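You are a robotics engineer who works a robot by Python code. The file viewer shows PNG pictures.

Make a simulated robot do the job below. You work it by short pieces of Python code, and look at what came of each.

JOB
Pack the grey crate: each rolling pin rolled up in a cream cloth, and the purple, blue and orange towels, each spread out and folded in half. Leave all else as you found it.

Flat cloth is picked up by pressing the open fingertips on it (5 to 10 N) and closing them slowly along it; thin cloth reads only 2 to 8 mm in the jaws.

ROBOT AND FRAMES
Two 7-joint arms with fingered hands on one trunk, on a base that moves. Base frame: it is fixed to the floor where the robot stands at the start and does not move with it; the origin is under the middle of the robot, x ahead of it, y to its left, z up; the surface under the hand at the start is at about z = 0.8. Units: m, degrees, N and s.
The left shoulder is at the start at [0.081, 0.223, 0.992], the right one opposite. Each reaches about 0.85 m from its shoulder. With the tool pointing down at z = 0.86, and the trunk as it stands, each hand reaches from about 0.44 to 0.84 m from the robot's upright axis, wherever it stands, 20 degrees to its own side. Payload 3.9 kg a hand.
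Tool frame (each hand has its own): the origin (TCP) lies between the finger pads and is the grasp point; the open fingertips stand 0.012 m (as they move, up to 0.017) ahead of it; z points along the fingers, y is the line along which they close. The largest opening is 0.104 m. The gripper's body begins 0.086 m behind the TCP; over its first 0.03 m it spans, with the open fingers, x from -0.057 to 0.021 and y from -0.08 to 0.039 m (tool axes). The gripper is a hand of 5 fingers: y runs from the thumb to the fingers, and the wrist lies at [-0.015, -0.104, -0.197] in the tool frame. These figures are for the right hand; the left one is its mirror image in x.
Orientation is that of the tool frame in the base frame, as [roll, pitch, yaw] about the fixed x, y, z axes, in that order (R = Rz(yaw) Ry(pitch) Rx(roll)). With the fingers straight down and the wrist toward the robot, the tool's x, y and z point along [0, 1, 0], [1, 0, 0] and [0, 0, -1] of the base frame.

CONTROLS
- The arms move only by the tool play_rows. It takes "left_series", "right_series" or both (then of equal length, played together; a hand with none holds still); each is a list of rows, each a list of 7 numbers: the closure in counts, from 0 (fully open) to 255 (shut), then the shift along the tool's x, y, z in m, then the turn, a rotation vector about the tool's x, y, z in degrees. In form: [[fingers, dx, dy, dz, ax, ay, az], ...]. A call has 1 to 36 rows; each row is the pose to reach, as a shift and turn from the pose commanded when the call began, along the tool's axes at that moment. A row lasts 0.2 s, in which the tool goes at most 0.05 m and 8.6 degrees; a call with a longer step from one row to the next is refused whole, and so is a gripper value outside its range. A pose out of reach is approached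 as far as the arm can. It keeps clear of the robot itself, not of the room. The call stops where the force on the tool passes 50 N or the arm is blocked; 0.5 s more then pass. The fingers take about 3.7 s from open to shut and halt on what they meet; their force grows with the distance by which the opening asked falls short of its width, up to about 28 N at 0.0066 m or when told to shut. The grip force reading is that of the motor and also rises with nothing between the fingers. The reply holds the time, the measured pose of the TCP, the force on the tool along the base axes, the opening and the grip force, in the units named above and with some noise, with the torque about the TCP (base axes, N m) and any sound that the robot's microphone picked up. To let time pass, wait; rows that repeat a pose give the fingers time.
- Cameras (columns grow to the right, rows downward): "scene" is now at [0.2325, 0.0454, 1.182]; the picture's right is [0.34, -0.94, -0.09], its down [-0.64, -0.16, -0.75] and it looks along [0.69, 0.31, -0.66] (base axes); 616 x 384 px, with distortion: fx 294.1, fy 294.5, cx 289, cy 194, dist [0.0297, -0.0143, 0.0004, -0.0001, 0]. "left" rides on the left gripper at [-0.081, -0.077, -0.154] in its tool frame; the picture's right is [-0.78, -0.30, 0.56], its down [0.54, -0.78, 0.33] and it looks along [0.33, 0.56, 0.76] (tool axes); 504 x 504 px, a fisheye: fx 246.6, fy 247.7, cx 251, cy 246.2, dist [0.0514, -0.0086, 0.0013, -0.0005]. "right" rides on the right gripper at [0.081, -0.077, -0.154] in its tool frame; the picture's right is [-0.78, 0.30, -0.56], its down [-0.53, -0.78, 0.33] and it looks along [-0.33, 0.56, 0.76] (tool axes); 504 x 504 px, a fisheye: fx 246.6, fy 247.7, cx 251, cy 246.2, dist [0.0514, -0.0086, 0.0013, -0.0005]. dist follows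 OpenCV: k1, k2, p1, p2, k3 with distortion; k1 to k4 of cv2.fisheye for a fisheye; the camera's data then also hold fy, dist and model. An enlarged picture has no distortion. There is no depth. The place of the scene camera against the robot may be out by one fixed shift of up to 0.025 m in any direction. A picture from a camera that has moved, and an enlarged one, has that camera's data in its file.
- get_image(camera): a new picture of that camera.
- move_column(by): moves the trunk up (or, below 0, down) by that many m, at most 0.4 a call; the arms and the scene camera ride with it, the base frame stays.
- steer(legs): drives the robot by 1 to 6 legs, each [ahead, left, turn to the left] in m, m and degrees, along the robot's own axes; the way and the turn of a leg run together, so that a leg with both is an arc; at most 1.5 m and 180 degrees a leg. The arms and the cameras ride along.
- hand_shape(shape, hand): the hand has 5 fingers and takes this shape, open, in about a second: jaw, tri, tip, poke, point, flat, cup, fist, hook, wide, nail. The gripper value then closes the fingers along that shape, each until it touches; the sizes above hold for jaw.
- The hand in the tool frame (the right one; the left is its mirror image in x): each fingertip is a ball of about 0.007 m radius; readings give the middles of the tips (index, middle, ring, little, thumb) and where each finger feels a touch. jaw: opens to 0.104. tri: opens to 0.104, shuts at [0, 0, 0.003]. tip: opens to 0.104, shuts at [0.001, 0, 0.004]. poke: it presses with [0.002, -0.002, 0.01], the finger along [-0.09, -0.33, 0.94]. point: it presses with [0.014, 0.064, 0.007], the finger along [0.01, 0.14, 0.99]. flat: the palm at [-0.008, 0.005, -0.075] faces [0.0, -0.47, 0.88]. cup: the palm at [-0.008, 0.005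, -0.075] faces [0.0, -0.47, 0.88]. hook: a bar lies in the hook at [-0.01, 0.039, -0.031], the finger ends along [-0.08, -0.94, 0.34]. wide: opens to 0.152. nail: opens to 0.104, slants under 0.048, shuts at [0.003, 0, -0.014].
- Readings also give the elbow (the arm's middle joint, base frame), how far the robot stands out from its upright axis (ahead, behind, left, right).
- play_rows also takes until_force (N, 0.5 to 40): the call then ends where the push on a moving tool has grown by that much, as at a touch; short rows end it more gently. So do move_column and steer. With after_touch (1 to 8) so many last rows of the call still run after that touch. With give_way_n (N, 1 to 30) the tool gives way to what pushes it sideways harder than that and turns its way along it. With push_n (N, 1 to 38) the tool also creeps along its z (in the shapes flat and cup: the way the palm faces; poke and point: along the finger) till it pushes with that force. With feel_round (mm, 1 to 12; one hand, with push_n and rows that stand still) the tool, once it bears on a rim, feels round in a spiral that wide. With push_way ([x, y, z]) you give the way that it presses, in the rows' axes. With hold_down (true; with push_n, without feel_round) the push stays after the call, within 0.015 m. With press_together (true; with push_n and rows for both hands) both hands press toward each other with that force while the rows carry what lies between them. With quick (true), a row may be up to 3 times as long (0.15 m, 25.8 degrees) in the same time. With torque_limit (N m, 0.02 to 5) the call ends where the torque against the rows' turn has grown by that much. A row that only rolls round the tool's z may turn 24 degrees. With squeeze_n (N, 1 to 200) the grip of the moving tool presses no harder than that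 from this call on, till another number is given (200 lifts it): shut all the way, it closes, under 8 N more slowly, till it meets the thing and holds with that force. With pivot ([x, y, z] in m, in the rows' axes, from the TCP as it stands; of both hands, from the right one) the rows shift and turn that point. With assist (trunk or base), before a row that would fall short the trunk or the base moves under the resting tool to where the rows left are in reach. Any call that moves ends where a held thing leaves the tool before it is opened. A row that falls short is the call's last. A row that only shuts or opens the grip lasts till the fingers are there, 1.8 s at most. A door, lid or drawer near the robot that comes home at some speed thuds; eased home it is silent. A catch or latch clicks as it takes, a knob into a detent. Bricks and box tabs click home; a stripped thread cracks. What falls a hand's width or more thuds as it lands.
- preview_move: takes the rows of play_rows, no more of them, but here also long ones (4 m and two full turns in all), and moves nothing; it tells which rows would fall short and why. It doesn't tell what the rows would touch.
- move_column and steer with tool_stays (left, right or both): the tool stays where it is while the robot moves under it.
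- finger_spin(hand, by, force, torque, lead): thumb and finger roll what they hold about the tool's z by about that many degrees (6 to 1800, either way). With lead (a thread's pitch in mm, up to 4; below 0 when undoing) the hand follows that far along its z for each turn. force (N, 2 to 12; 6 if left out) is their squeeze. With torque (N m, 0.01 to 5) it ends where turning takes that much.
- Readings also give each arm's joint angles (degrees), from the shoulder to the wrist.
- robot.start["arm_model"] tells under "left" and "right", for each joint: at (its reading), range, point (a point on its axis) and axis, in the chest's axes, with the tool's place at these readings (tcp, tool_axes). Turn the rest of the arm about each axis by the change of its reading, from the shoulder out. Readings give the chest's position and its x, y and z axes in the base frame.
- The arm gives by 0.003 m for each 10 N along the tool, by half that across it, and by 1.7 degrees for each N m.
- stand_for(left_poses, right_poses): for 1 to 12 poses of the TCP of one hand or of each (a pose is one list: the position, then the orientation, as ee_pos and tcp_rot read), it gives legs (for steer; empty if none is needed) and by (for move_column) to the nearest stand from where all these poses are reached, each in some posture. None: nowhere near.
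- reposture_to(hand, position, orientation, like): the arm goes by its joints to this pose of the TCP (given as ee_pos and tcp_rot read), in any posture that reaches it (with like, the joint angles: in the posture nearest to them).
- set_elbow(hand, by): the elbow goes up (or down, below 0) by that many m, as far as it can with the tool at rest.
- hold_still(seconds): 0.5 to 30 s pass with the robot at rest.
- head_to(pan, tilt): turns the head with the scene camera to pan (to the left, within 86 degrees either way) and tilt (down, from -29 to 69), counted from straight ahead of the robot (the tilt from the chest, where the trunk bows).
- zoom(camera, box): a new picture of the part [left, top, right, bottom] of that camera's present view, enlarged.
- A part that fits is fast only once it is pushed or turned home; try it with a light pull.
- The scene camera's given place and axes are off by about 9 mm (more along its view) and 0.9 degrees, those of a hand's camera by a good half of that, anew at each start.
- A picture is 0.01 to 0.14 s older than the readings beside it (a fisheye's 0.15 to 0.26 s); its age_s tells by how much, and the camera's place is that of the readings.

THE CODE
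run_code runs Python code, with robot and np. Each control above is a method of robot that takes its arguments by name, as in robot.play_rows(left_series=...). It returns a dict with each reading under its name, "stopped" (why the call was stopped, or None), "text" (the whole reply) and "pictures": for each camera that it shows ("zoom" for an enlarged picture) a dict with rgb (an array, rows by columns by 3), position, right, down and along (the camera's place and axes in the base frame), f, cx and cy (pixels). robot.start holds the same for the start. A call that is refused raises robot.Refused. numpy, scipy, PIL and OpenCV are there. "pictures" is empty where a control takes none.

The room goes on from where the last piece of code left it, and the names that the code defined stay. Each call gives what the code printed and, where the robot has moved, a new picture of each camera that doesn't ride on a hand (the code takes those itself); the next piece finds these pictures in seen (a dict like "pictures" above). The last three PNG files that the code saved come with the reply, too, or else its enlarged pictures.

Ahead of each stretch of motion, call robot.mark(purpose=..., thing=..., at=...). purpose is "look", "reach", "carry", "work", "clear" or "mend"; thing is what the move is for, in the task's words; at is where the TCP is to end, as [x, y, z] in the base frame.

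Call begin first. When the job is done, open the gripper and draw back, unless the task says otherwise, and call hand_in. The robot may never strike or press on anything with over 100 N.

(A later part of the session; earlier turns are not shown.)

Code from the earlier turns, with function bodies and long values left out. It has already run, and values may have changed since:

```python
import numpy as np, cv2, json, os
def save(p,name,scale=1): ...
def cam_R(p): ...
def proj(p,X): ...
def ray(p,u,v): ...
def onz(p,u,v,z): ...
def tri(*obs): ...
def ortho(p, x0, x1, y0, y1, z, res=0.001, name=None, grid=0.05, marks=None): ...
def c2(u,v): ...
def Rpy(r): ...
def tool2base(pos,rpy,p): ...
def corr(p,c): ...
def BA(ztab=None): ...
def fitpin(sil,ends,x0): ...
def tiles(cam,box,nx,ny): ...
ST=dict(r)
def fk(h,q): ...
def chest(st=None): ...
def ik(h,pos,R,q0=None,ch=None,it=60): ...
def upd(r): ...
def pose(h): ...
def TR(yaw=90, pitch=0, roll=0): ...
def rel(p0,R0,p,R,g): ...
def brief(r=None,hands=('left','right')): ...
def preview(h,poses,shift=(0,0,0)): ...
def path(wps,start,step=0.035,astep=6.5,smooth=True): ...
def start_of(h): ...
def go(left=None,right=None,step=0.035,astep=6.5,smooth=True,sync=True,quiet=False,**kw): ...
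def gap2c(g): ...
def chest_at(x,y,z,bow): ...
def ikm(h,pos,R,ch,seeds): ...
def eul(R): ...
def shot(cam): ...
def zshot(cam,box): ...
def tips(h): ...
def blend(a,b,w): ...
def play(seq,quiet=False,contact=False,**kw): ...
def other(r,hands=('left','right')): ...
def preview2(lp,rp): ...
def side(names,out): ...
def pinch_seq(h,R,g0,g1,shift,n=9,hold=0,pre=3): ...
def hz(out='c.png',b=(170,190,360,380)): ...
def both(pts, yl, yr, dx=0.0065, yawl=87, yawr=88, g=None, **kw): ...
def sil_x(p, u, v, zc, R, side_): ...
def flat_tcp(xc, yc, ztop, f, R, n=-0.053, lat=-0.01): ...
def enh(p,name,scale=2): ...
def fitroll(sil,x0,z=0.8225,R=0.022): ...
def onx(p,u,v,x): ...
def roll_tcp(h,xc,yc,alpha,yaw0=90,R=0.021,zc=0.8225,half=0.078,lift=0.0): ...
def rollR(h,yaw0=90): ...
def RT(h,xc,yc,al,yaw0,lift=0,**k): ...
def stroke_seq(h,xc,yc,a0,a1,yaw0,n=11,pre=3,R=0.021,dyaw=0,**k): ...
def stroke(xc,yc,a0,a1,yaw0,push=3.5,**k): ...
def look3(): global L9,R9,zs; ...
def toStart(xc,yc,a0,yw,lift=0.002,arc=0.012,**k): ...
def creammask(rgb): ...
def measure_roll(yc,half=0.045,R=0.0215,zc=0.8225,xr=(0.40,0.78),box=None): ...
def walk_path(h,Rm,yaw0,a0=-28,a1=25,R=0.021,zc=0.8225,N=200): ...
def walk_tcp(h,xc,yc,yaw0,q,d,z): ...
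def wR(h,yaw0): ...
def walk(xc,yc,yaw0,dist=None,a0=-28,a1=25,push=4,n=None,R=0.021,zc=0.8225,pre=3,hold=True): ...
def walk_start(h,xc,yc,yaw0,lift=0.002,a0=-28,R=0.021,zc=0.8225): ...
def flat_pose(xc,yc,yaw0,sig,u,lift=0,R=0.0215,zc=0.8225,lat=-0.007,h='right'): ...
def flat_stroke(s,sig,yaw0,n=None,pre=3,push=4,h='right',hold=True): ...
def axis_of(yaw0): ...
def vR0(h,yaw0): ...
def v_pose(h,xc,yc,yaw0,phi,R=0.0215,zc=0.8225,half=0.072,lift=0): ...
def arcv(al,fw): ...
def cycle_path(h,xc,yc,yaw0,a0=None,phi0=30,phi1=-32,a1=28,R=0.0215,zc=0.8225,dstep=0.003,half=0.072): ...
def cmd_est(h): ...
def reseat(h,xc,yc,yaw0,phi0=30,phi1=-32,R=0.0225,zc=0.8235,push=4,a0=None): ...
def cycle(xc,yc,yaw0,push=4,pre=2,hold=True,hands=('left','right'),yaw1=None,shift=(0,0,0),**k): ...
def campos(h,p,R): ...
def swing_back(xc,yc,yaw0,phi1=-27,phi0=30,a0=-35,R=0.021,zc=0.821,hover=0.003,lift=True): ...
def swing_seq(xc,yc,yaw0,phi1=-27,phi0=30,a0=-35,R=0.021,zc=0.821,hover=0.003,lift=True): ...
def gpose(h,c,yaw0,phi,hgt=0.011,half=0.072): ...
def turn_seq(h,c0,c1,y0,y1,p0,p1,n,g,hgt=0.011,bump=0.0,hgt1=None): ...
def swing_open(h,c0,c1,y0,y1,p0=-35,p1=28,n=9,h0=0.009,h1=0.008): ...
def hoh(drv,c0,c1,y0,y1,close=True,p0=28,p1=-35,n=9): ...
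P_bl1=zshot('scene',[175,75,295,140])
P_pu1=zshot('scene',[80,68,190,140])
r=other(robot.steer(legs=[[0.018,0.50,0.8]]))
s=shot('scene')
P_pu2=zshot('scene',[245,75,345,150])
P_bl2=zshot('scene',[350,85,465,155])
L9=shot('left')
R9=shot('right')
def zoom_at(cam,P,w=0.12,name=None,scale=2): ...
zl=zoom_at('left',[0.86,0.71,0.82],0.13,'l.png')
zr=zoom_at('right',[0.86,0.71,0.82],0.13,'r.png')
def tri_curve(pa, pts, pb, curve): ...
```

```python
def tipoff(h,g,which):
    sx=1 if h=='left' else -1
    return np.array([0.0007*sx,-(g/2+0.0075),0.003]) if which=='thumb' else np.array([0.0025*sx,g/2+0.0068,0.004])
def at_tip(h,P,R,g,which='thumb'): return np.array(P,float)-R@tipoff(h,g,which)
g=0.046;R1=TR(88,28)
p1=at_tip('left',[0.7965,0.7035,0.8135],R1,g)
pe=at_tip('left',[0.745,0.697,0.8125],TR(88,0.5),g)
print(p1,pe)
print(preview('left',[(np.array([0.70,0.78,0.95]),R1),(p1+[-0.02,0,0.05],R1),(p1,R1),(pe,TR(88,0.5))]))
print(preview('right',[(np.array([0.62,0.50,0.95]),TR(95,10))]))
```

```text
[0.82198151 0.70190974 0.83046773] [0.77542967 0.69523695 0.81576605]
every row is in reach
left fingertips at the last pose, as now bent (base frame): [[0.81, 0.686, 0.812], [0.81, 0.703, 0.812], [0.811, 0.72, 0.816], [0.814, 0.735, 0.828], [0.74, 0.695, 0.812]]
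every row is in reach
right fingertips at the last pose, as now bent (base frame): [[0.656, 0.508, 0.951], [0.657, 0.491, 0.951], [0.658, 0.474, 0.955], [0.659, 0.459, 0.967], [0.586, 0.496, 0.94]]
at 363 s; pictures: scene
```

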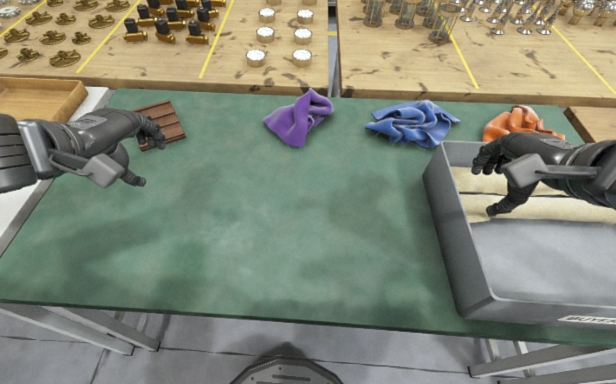

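```python
robot.mark(purpose='reach',thing='corner of the purple towel',at=p1.round(3).tolist())
r=go(left=[(np.array([0.70,0.78,0.945]),TR(86,24),gap2c(g),7),(p1+[-0.012,0,0.045],R1,gap2c(g),5),(p1+[0,0,0.004],R1,gap2c(g),4)],right=[(np.array([0.62,0.49,0.965]),TR(95,12),gap2c(0.046),10)],sync=False)
print(tips('left'))
zl=zoom_at('left',[0.81,0.71,0.82],0.09,'l.png');zr=zoom_at('right',[0.81,0.71,0.82],0.10,'r.png')
```

```text
> left joints allow a turn about the tool's z of: [70.0, -40.0]
  > right joints allow a turn about the tool's z of: [110.0, -220.0]
left [0.822, 0.7005, 0.8341] [152.0, -0.2, 87.7] F [0.1, -0.1, 1.5] gap 0.0456 gf 0.1 q [76, 4, -112, 50, 10, -41, 104]
right [0.6207, 0.4883, 0.9639] [168.2, -0.1, 94.9] F [0.2, -0.2, 0.2] gap 0.0468 gf 0.1 q [60, 53, -63, 120, 33, -72, 59]
   off right [ 0.0007 -0.0017 -0.0011]
[[0.8501 0.6928 0.8448]
 [0.8506 0.7106 0.8447]
 [0.85   0.7271 0.8484]
 [0.8468 0.7413 0.8601]
 [0.797  0.7012 0.8168]]
at 368 s; pictures: scene, l.png, r.png
```

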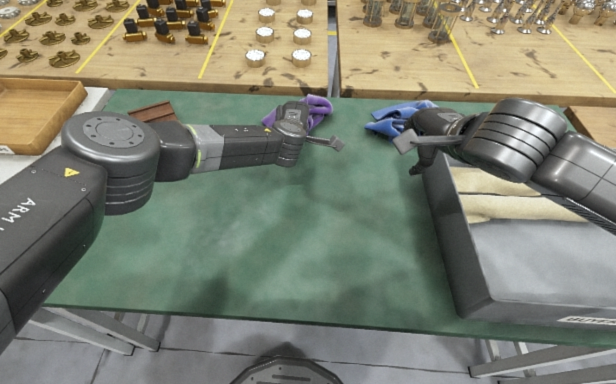

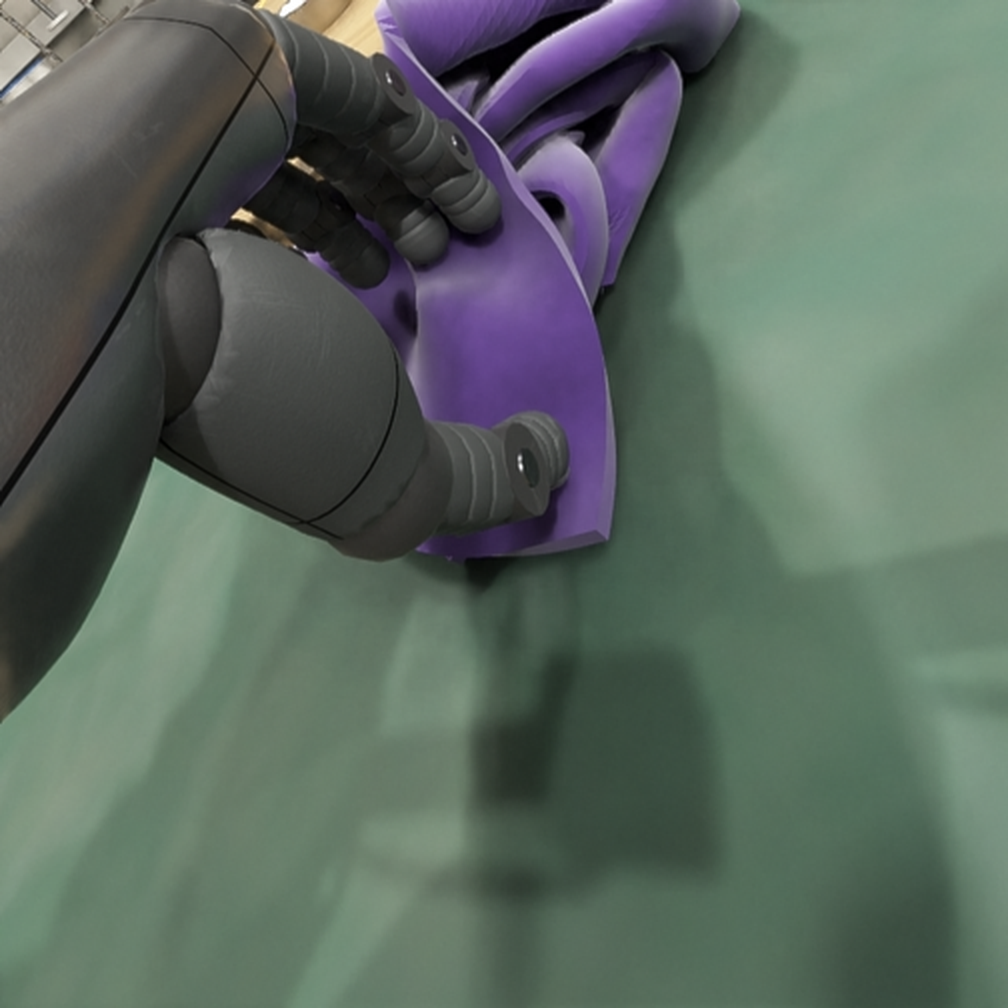

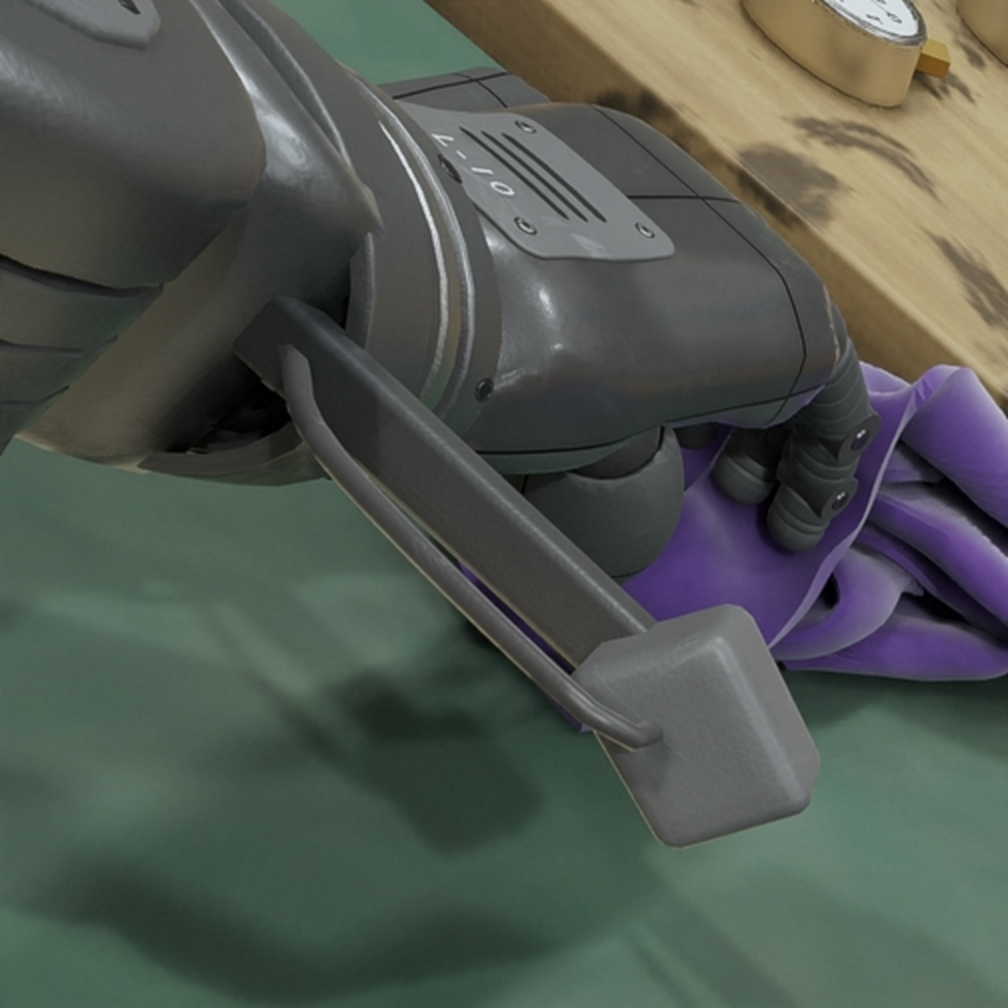

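```python
robot.mark(purpose='work',thing='corner of the purple towel',at=[0.775,0.694,0.815])
s_=[]
th0=np.array([0.796,0.7012,0.8112]);th1=np.array([0.742,0.695,0.8112])
s_.append((at_tip('left',th0+[0,0,0.002],R1,g),R1,gap2c(g)));s_.append((at_tip('left',th0,R1,g),R1,gap2c(g)))
n=8
for i in range(1,n+1):
    t=i/n;R=TR(88,28-(28-4)*t**1.5);s_.append((at_tip('left',th0*(1-t)+th1*t,R,g),R,gap2c(g)))
r=play({'left':s_},contact=True)
print(tips('left'))
zl=zoom_at('left',[0.79,0.71,0.82],0.10,'l.png');zr=zoom_at('right',[0.81,0.71,0.82],0.12,'r.png')
```

```text
> left joints allow a turn about the tool's z of: [20.0, -40.0]
left [0.7739, 0.6922, 0.8216] [175.1, -0.2, 88.0] F [2.9, 0.7, 10.1] gap 0.0434 gf 0.0 q [80, 3, -110, 50, 51, -44, 72]
   off left [ 0.0017 -0.001   0.0053]
[[0.8013 0.6851 0.8204]
 [0.8069 0.7022 0.8211]
 [0.8016 0.7189 0.8239]
 [0.802  0.7332 0.8361]
 [0.7487 0.6931 0.8172]]
at 370 s; pictures: scene, l.png, r.png
```

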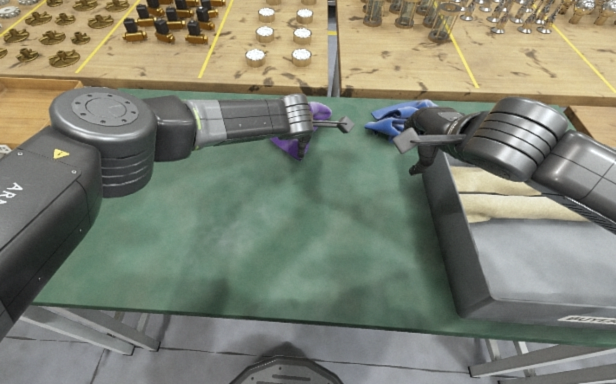

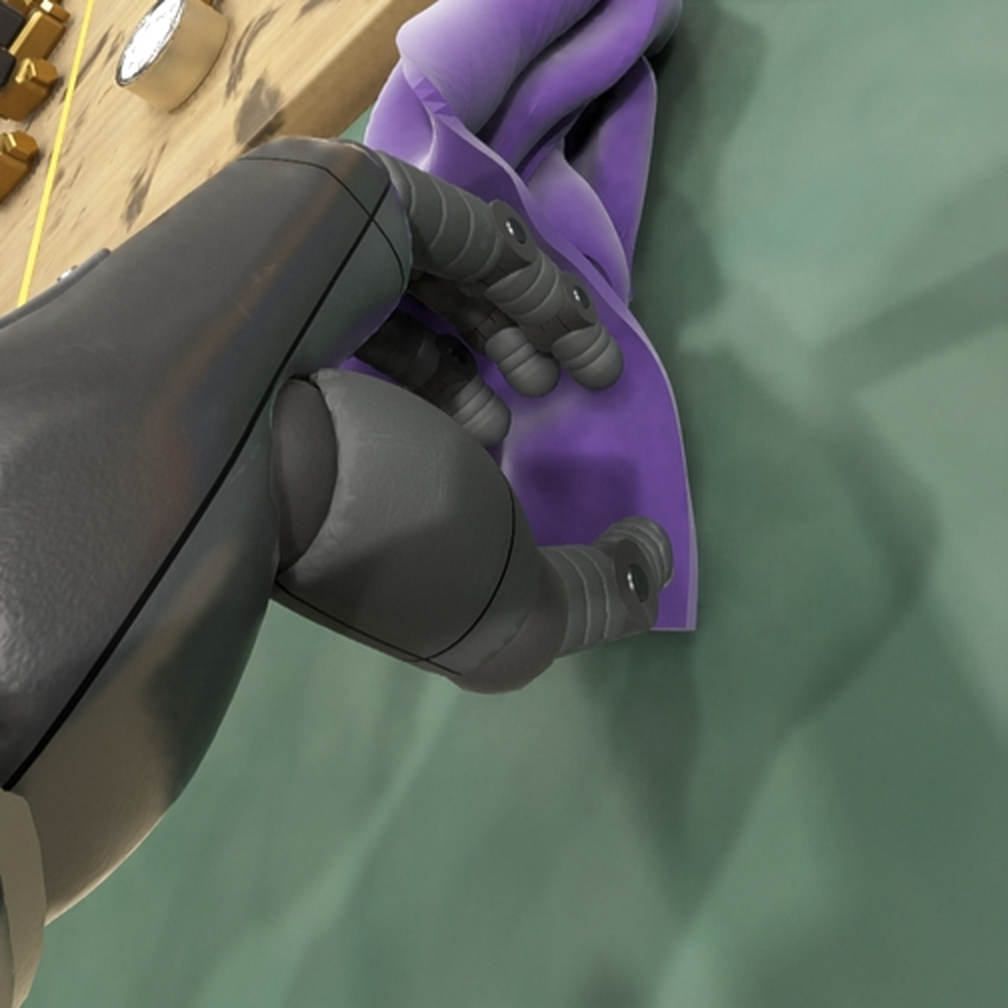

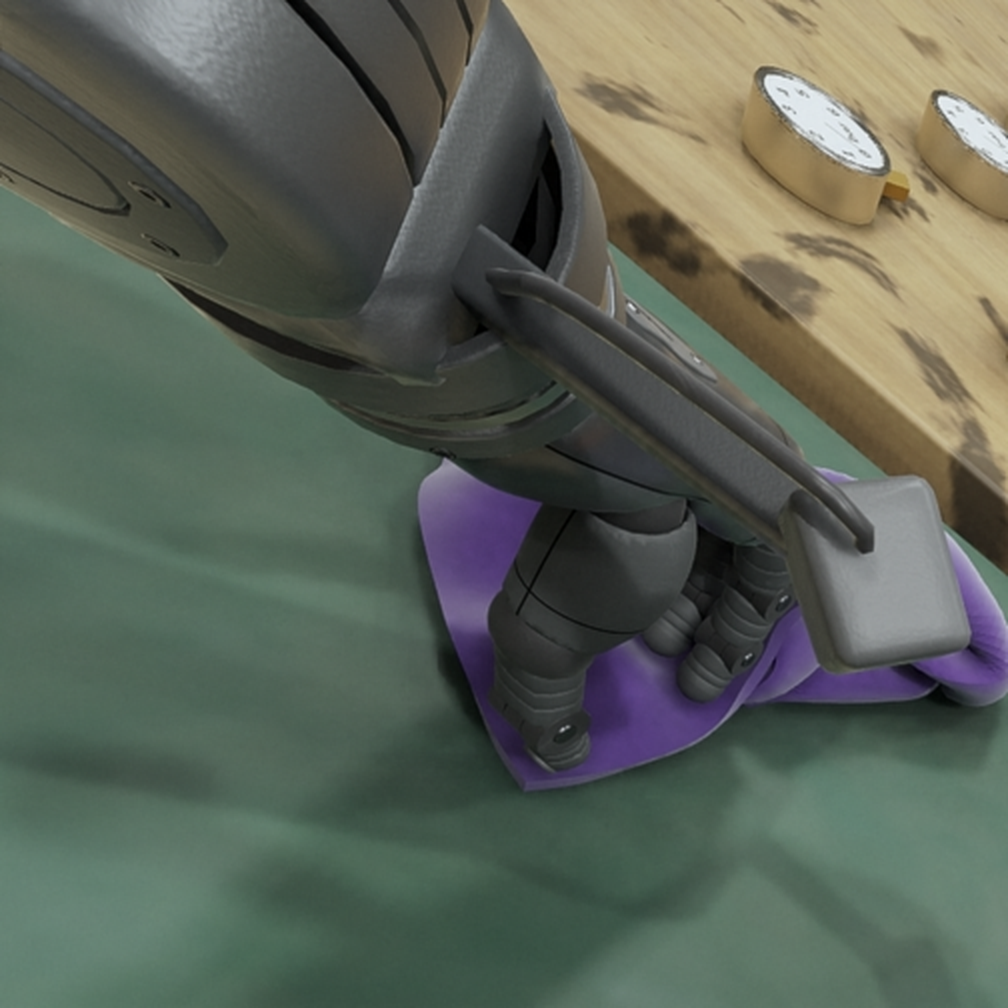

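```python
pm,Rm=pose('left');f=pm+Rm@tipoff('left',g,'finger')
R2=TR(88,10.5);p2=at_tip('left',f+[0,0,-0.0018],R2,g,'finger')
r=play({'left':[((p2+start_of('left')[0])/2,TR(88,7.5),gap2c(g))]+[(p2,R2,gap2c(g))]*3},push_n=7,hold_down=True)
print(tips('left'))
zl=zoom_at('left',[0.78,0.70,0.82],0.08,'l.png')
```

```text
> left_mean force: [2.11, 0.7, 6.21]
  > left_still pressing with: 7
  > right_mean force: [0.07, -0.12, 0.18]
  > left joints allow a turn about the tool's z of: [30.0, -50.0]
left [0.7743, 0.691, 0.8206] [169.1, -0.1, 87.9] F [1.9, 0.4, 5.9] gap 0.0448 gf 0.0 q [80, 5, -112, 56, 38, -44, 84]
   off left [ 0.0004 -0.0012  0.0037]
[[0.8039 0.684  0.8209]
 [0.8036 0.7016 0.8218]
 [0.8053 0.7182 0.8268]
 [0.8045 0.7322 0.839 ]
 [0.7442 0.6921 0.8116]]
at 372 s; pictures: scene, l.png
```

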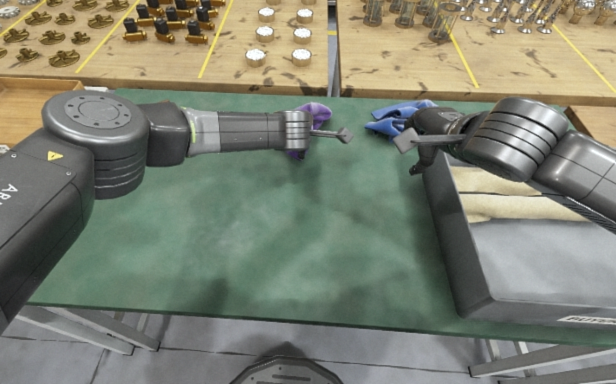

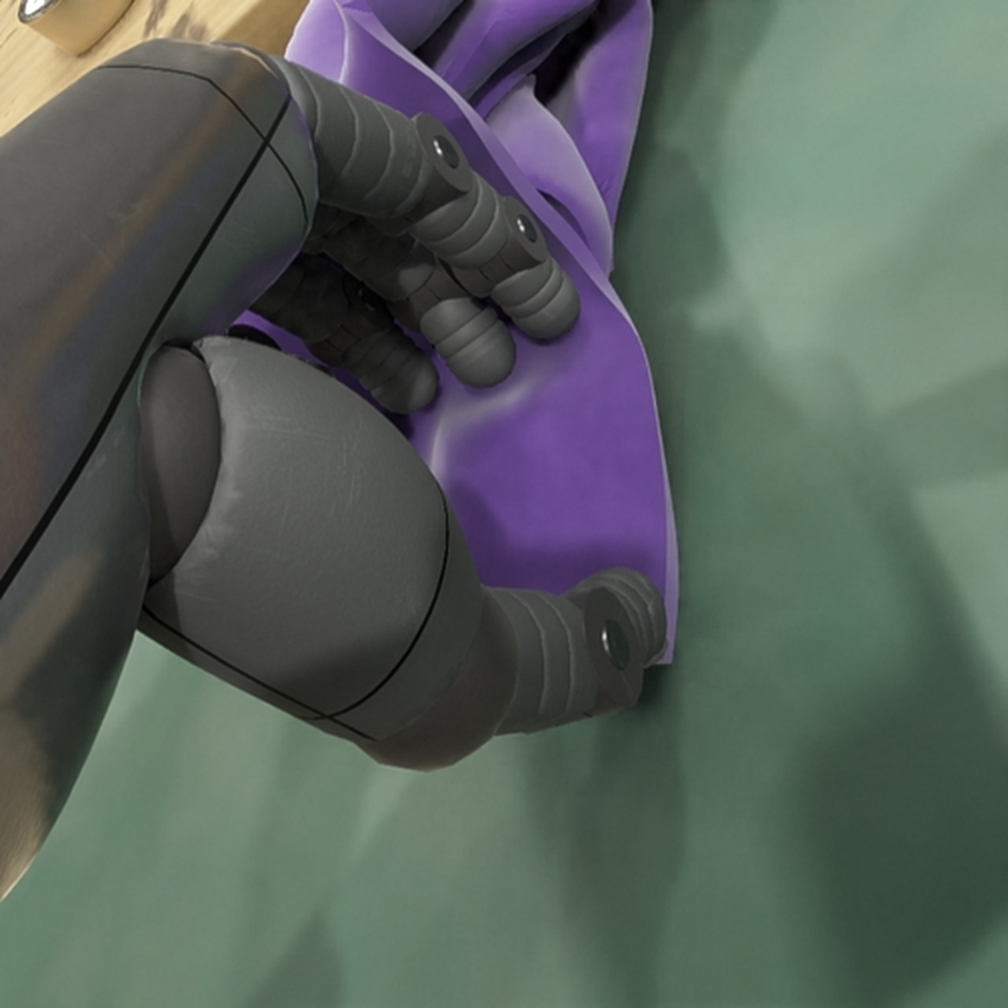

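```python
pm,Rm=pose('left');f=pm+Rm@tipoff('left',g,'finger')
s_=[]
for gi in list(np.linspace(g,0.0,13)[1:])+[0.0]:
    ph=min(18,np.degrees(np.arcsin(min(1,0.0112/(gi+0.0143)))));R=TR(88,ph)
    s_.append((at_tip('left',f+[0,0,-0.0012],R,max(gi,0.008),'finger'),R,gap2c(gi)))
r=play({'left':s_},squeeze_n=12,contact=True)
print(tips('left'))
zl=zoom_at('left',[0.79,0.70,0.82],0.08,'l.png');zr=zoom_at('right',[0.81,0.71,0.82],0.12,'r.png')
```

```text
> left_mean force: [-0.01, -0.23, 6.15]
  > right_mean force: [0.06, -0.16, 0.18]
  > left joints allow a turn about the tool's z of: [40.0, -40.0]
left [0.7914, 0.6904, 0.8207] [162.2, -0.2, 88.2] F [-0.1, 0.2, 6.2] gap 0.0129 gf 11.9 q [78, 4, -112, 54, 26, -43, 92]
[[0.8021 0.6839 0.8207]
 [0.8038 0.701  0.8218]
 [0.8    0.7177 0.8234]
 [0.7989 0.7322 0.8352]
 [0.7845 0.6898 0.8186]]
at 375 s; pictures: scene, l.png, r.png
```

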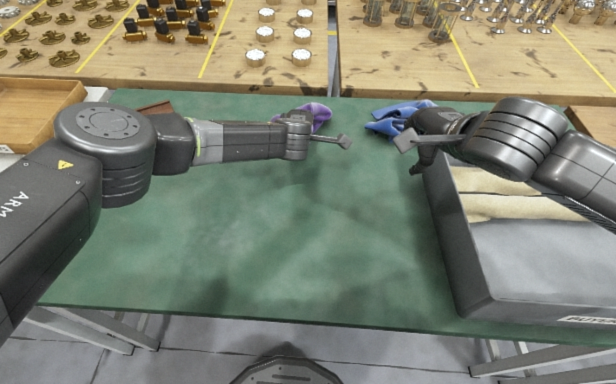

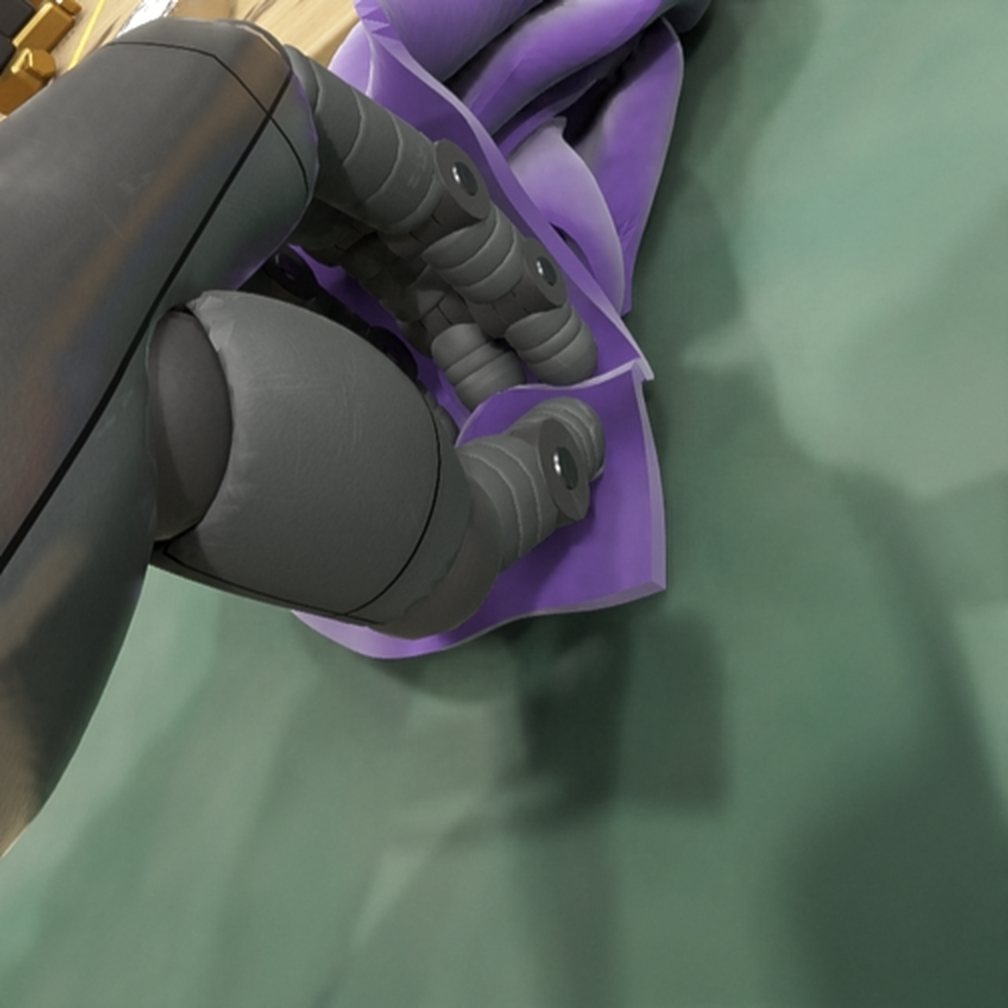

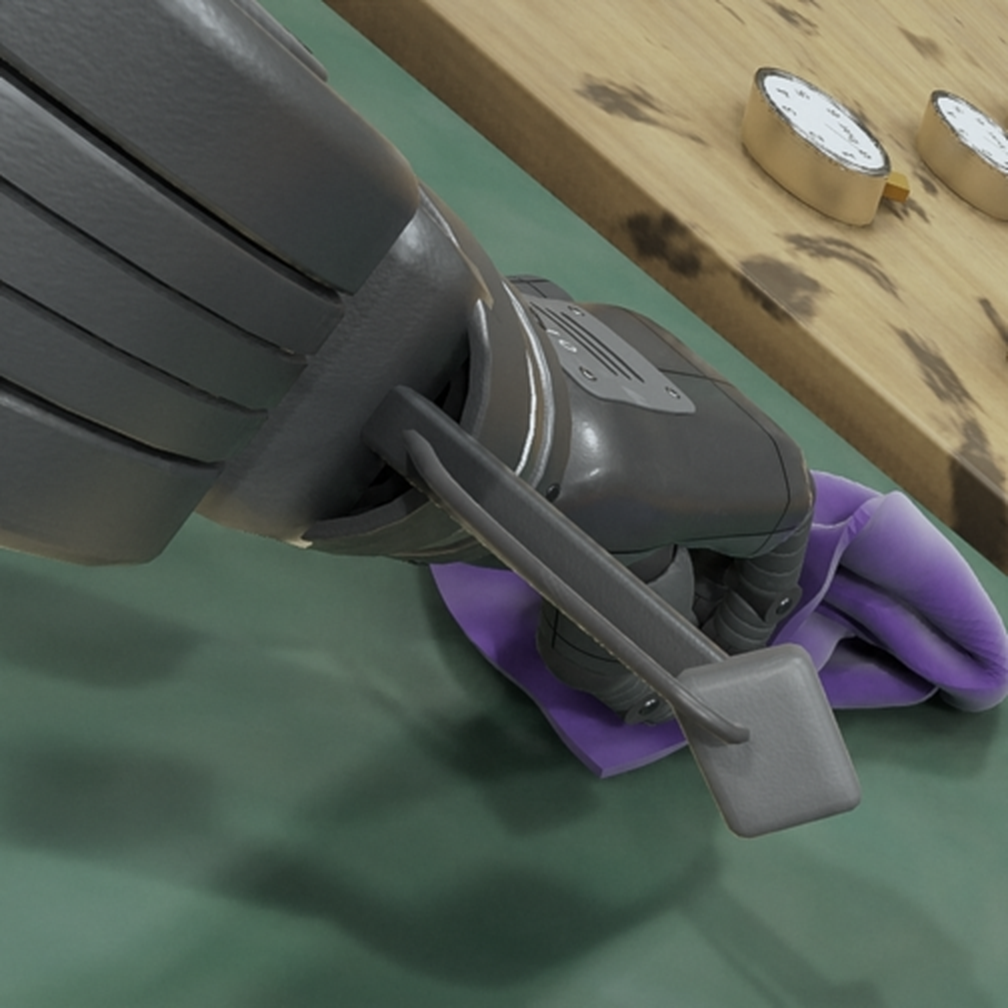

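```python
robot.mark(purpose='work',thing='purple towel, spreading it',at=[0.745,0.86,0.915])
cmd_est('left')
r=go(left=[(np.array([0.785,0.693,0.845]),TR(88,18),None,2),(np.array([0.765,0.76,0.905]),TR(88,16),None,4),(np.array([0.745,0.86,0.915]),TR(88,14),None,5)])
s=shot('scene');zs=zshot('scene',[180,60,380,185]);save(zs,'s.png',2)
zl=zoom_at('left',[0.80,0.76,0.83],0.16,'l.png');zr=zoom_at('right',[0.80,0.76,0.84],0.16,'r.png')
```

```text
> left joints allow a turn about the tool's z of: [30.0, -120.0]
left [0.7452, 0.8608, 0.9142] [166.1, 0.3, 88.0] F [0.2, 0.0, -0.2] gap 0.0048 gf 11.9 q [94, 36, -114, 88, 36, -44, 84]
at 379 s; pictures: scene, s.png, l.png, r.png
```

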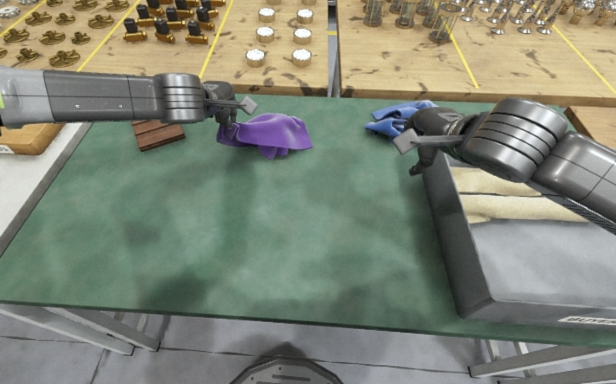

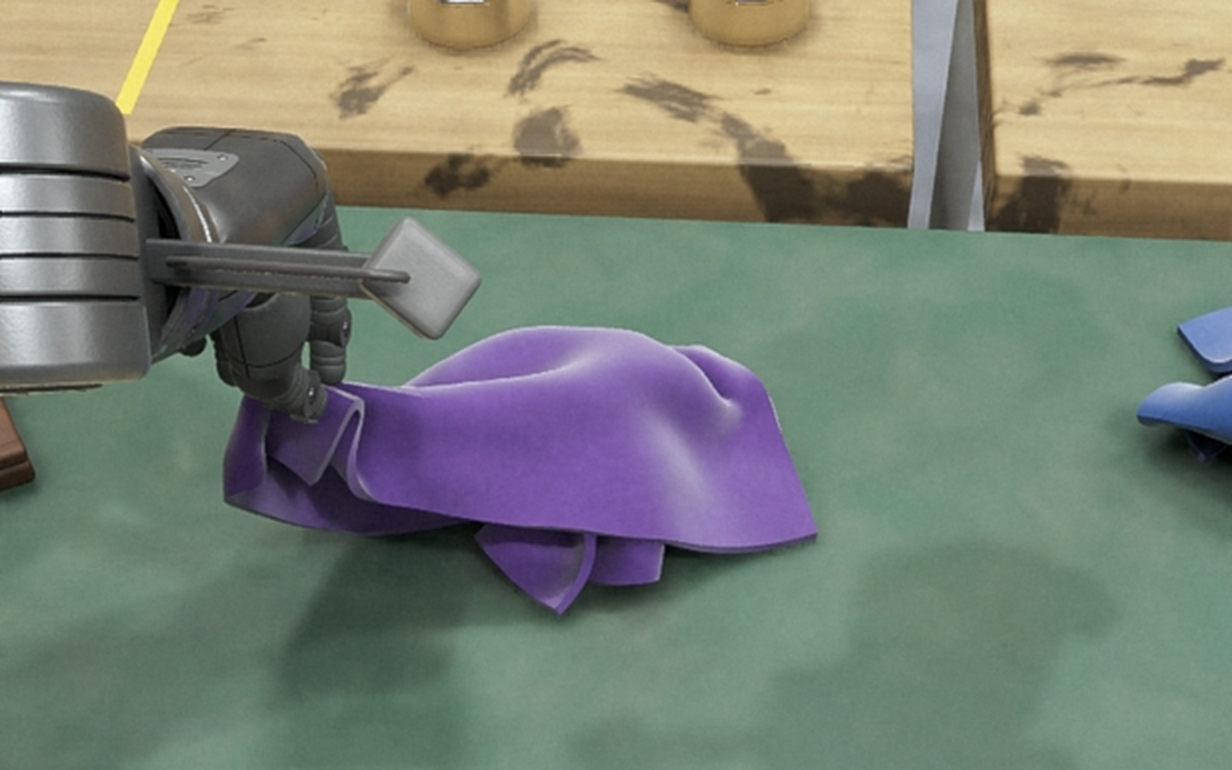

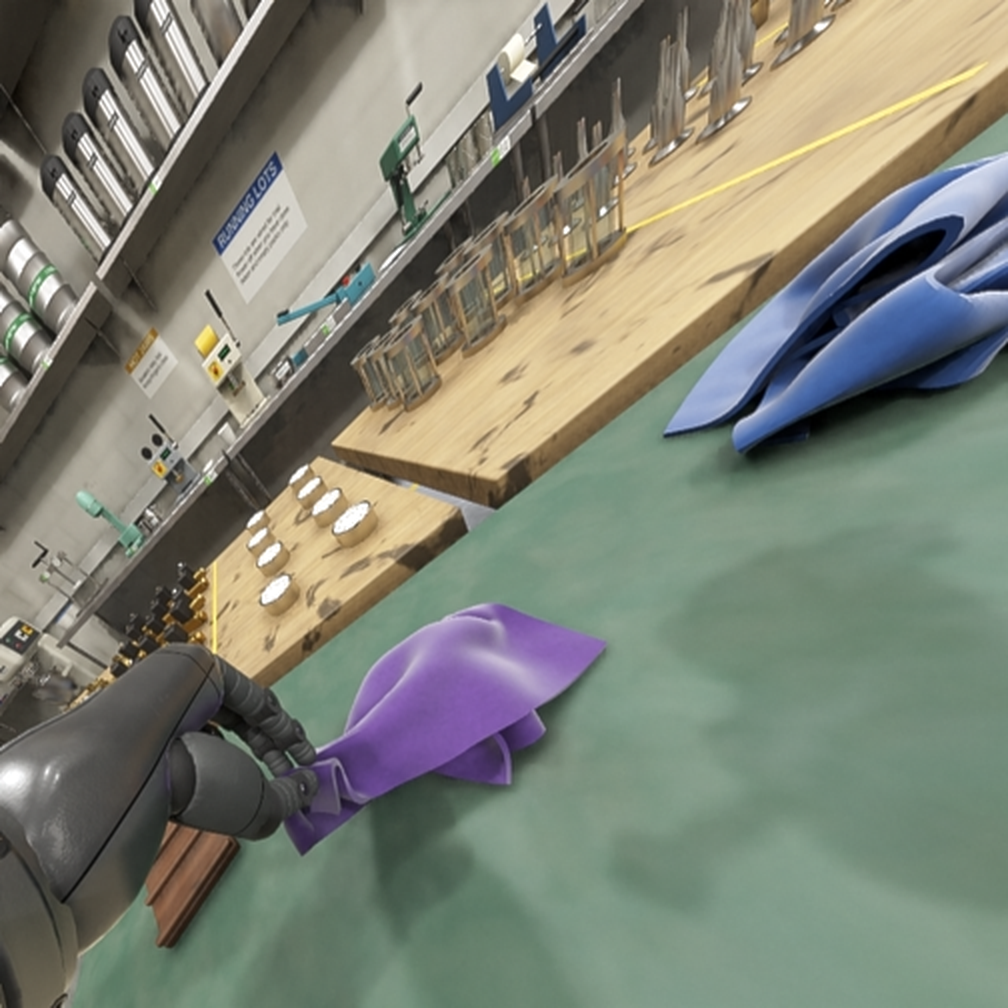

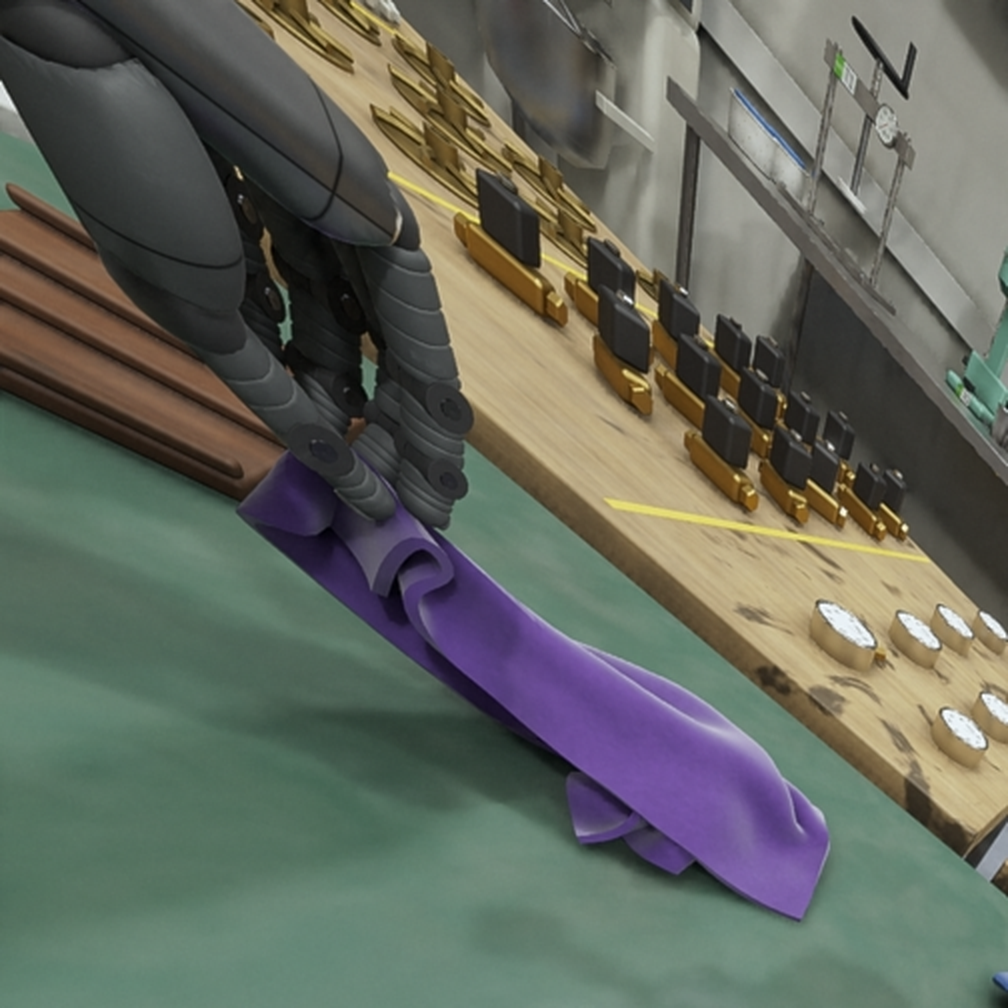

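```python
print('C4',tri((zs,*c2(816,536)),(zl,*c2(606,643)),(zr,*c2(801,919))))
print('C1 tip',tri((zs,*c2(313,485)),(zr,*c2(386,596))))
print('other corner',tri((zs,*c2(561,613)),(zl,*c2(510,785)),(zr,*c2(579,843))))
print('edge 2 top',tri((zs,*c2(755,375)),(zl,*c2(495,603))))
print(tri_curve(zs,[(740,552),(660,542),(560,530),(460,517),(380,503)],zr,[(801,919),(745,898),(692,866),(570,770),(440,660),(410,620)]).round(4))
print(tri_curve(zs,[(805,500),(790,455),(772,405)],zl,[(606,643),(550,622),(495,603)]).round(4))
```

```text
C4 (array([0.7943, 0.6652, 0.8023]), [0.002, 0.001, 0.0011])
C1 tip (array([0.7435, 0.865 , 0.8653]), [0.0018, 0.0018])
other corner (array([0.7364, 0.7701, 0.805 ]), [0.0007, 0.0004, 0.0004])
edge 2 top (array([0.8573, 0.6964, 0.8336]), [0.0005, 0.0005])
[[0.7803 0.6977 0.8019]
 [0.9488 0.7477 0.6344]
 [0.7282 0.7659 0.8608]
 [0.7392 0.8073 0.8539]
 [0.7395 0.8386 0.8589]]
[[0.8041 0.6713 0.8109]
 [0.8248 0.6789 0.8173]
 [0.8486 0.6882 0.8241]]
at 379 s; pictures: none, as the robot has not moved
```

```python
g=0.044
Ra=TR(152,26);th0=np.array([0.7985,0.677,0.8115]);th1=np.array([0.745,0.612,0.8105])
pa=at_tip('right',th0,Ra,g);Rb=TR(155,1.5);pb=at_tip('right',th1,Rb,g)
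print(pa,pb)
print(preview('right',[(np.array([0.72,0.60,0.92]),TR(135,22)),(pa+[0,0,0.04],Ra),(pa,Ra),(pb,Rb),(pb+[0.01,0.02,0],Rb)]))
q,e,el=ik('right',pa,Ra);print(q.round(),e,el.round(3));q,e,el=ik('right',pb,Rb);print(q.round(),e,el.round(3))
```

```text
[0.8097123  0.6995783  0.82712833] [0.75679536 0.63895158 0.81427119]
right hand would fall short: row 2, 3, 4, 5 (row 2: the arm is stretched; short by 0.009 m and 1.0 degrees; the last pose is in reach with the trunk moved by -0.15 m; with assist the robot looks for a place from which the rows are in reach)
right fingertips at the last pose, as now bent (base frame): [[0.775, 0.688, 0.811], [0.791, 0.682, 0.811], [0.806, 0.674, 0.815], [0.819, 0.67, 0.828], [0.754, 0.629, 0.811]]
[ 62.  -0. -43.  21. 103. -46. -83.] 0.03167816052976691 [0.434 0.508 1.079]
[ 68.   3. -60.  23.  89. -56. -61.] 3.872480516170478e-11 [0.438 0.461 1.077]
at 379 s; pictures: scene
```

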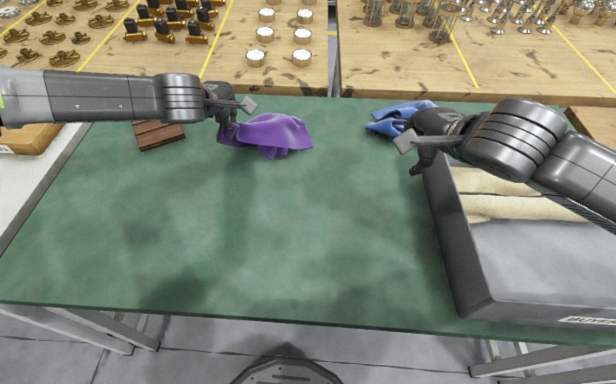

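```python
Ra=TR(112,27);th0=np.array([0.7995,0.6765,0.8100]);th1=np.array([0.700,0.612,0.8100])
pa=at_tip('right',th0,Ra,g);Rb=TR(152,1.5);pb=at_tip('right',th1,Rb,g)
print(preview('right',[(np.array([0.73,0.61,0.92]),TR(105,22)),(pa+[0,0,0.04],Ra),(pa,Ra),(pb,Rb),(pb+[0.01,0.02,0],Rb)]))
print('cams',campos('right',pa,Ra).round(3),campos('left',*pose('left')).round(3))
robot.mark(purpose='reach',thing='second corner of the purple towel',at=pa.round(3).tolist())
r=go(right=[(np.array([0.73,0.61,0.92]),TR(105,22),gap2c(g),5),(pa+[-0.008,-0.004,0.04],Ra,gap2c(g),4),(pa+[0,0,0.005],Ra,gap2c(g),3)])
print(tips('right'))
zr=zoom_at('right',[0.80,0.68,0.815],0.08,'r.png');zl=zoom_at('left',[0.80,0.68,0.82],0.10,'l.png')
```

```text
every row is in reach
right fingertips at the last pose, as now bent (base frame): [[0.733, 0.687, 0.811], [0.748, 0.68, 0.811], [0.763, 0.671, 0.815], [0.776, 0.667, 0.827], [0.709, 0.63, 0.81]]
cams [0.664 0.71  0.928] [0.631 0.784 1.046]
  > right joints allow a turn about the tool's z of: [70.0, -10.0]
right [0.8229, 0.6867, 0.8313] [153.0, 0.0, 112.0] F [0.3, 0.2, 0.7] gap 0.0448 gf 0.0 q [60, 8, -72, 47, 14, -21, 49]
[[0.8464 0.7031 0.8407]
 [0.8534 0.6869 0.8419]
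 [0.8584 0.6713 0.845 ]
 [0.8604 0.6573 0.8563]
 [0.799  0.6769 0.8142]]
at 382 s; pictures: scene, r.png, l.png
```

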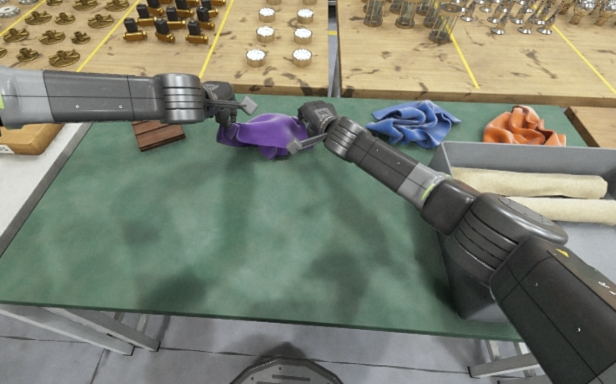

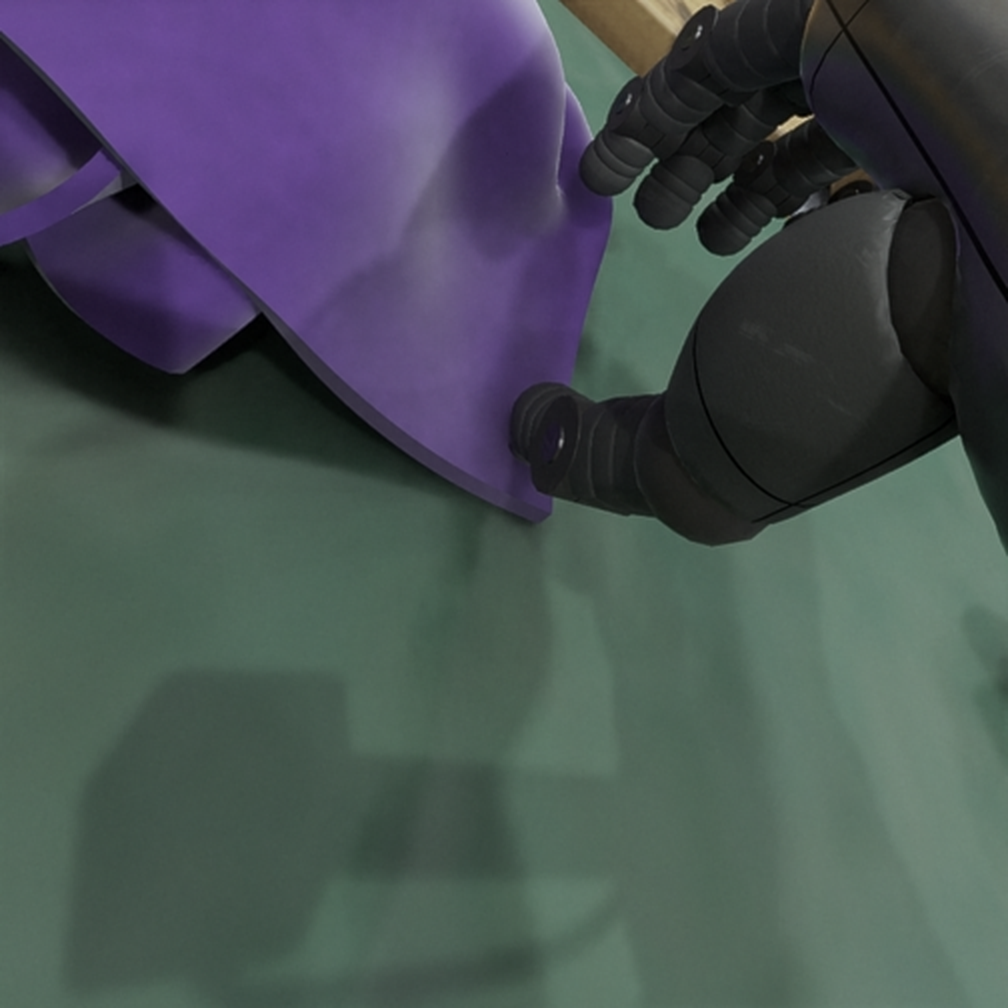

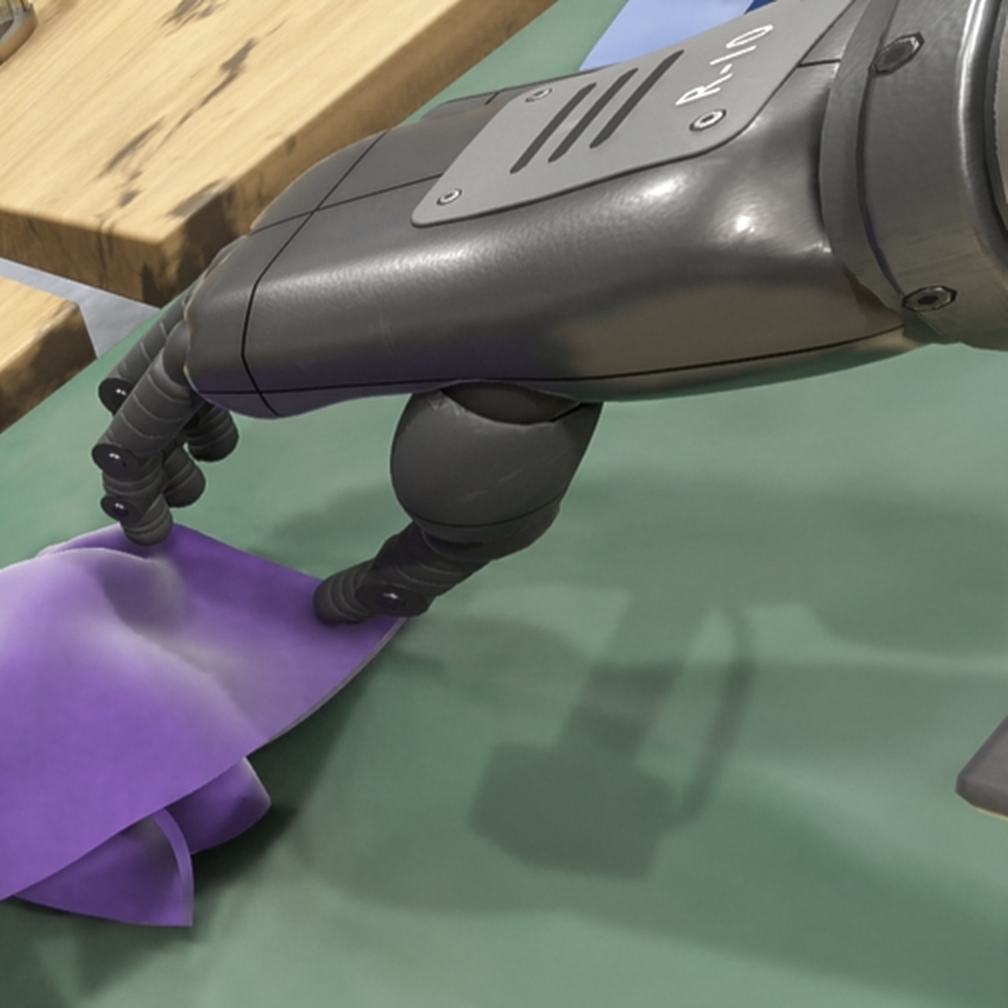

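```python
robot.mark(purpose='work',thing='second corner of the purple towel',at=pb.round(3).tolist())
th0=np.array([0.7990,0.6765,0.8092]);th1=np.array([0.700,0.612,0.8092])
sr=[(at_tip('right',th0,Ra,g),Ra,gap2c(g))]*2;n=11
for i in range(1,n+1):
    t=i/n;R=TR(112+40*t,27-(27-6)*t**1.3);sr.append((at_tip('right',th0*(1-t)+th1*t,R,g),R,gap2c(g)))
sl=[start_of('left')]*2+path([(np.array([0.665,0.795,0.888]),TR(52,10),None,n)],start_of('left'))
print(preview2([x[:2] for x in sl],[x[:2] for x in sr]))
r=play({'left':sl,'right':sr},contact=True)
print(tips('right'))
zr=zoom_at('right',[0.72,0.66,0.815],0.10,'r.png');zl=zoom_at('left',[0.72,0.68,0.82],0.14,'l.png');zs=zshot('scene',[200,90,400,215]);save(zs,'s.png',2)
```

```text
every row is in reach
left fingertips at the last pose, as now bent (base frame): [[0.669, 0.785, 0.885], [0.678, 0.799, 0.885], [0.685, 0.815, 0.887], [0.694, 0.826, 0.9], [0.659, 0.799, 0.884]]
right fingertips at the last pose, as now bent (base frame): [[0.721, 0.666, 0.814], [0.737, 0.659, 0.814], [0.752, 0.651, 0.818], [0.764, 0.645, 0.83], [0.699, 0.611, 0.809]]
  > left joints allow a turn about the tool's z of: [10.0, -170.0]
  > right joints allow a turn about the tool's z of: [140.0, -30.0]
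left [0.6651, 0.7953, 0.8874] [170.0, 0.4, 51.9] F [0.3, 0.1, 0.3] gap 0.0048 gf 11.8 q [101, 36, -128, 95, 48, -16, 59]
right [0.7139, 0.6359, 0.8166] [174.2, -0.1, 151.8] F [0.8, -0.2, 2.8] gap 0.0462 gf 0.1 q [95, 10, -147, 58, 18, 23, 90]
   off right [ 0.0009 -0.0021  0.0013]
[[0.7222 0.6649 0.8153]
 [0.7381 0.6573 0.8162]
 [0.7525 0.6495 0.8195]
 [0.7651 0.6438 0.8313]
 [0.6997 0.6085 0.8114]]
at 386 s; pictures: scene, r.png, l.png, s.png
```

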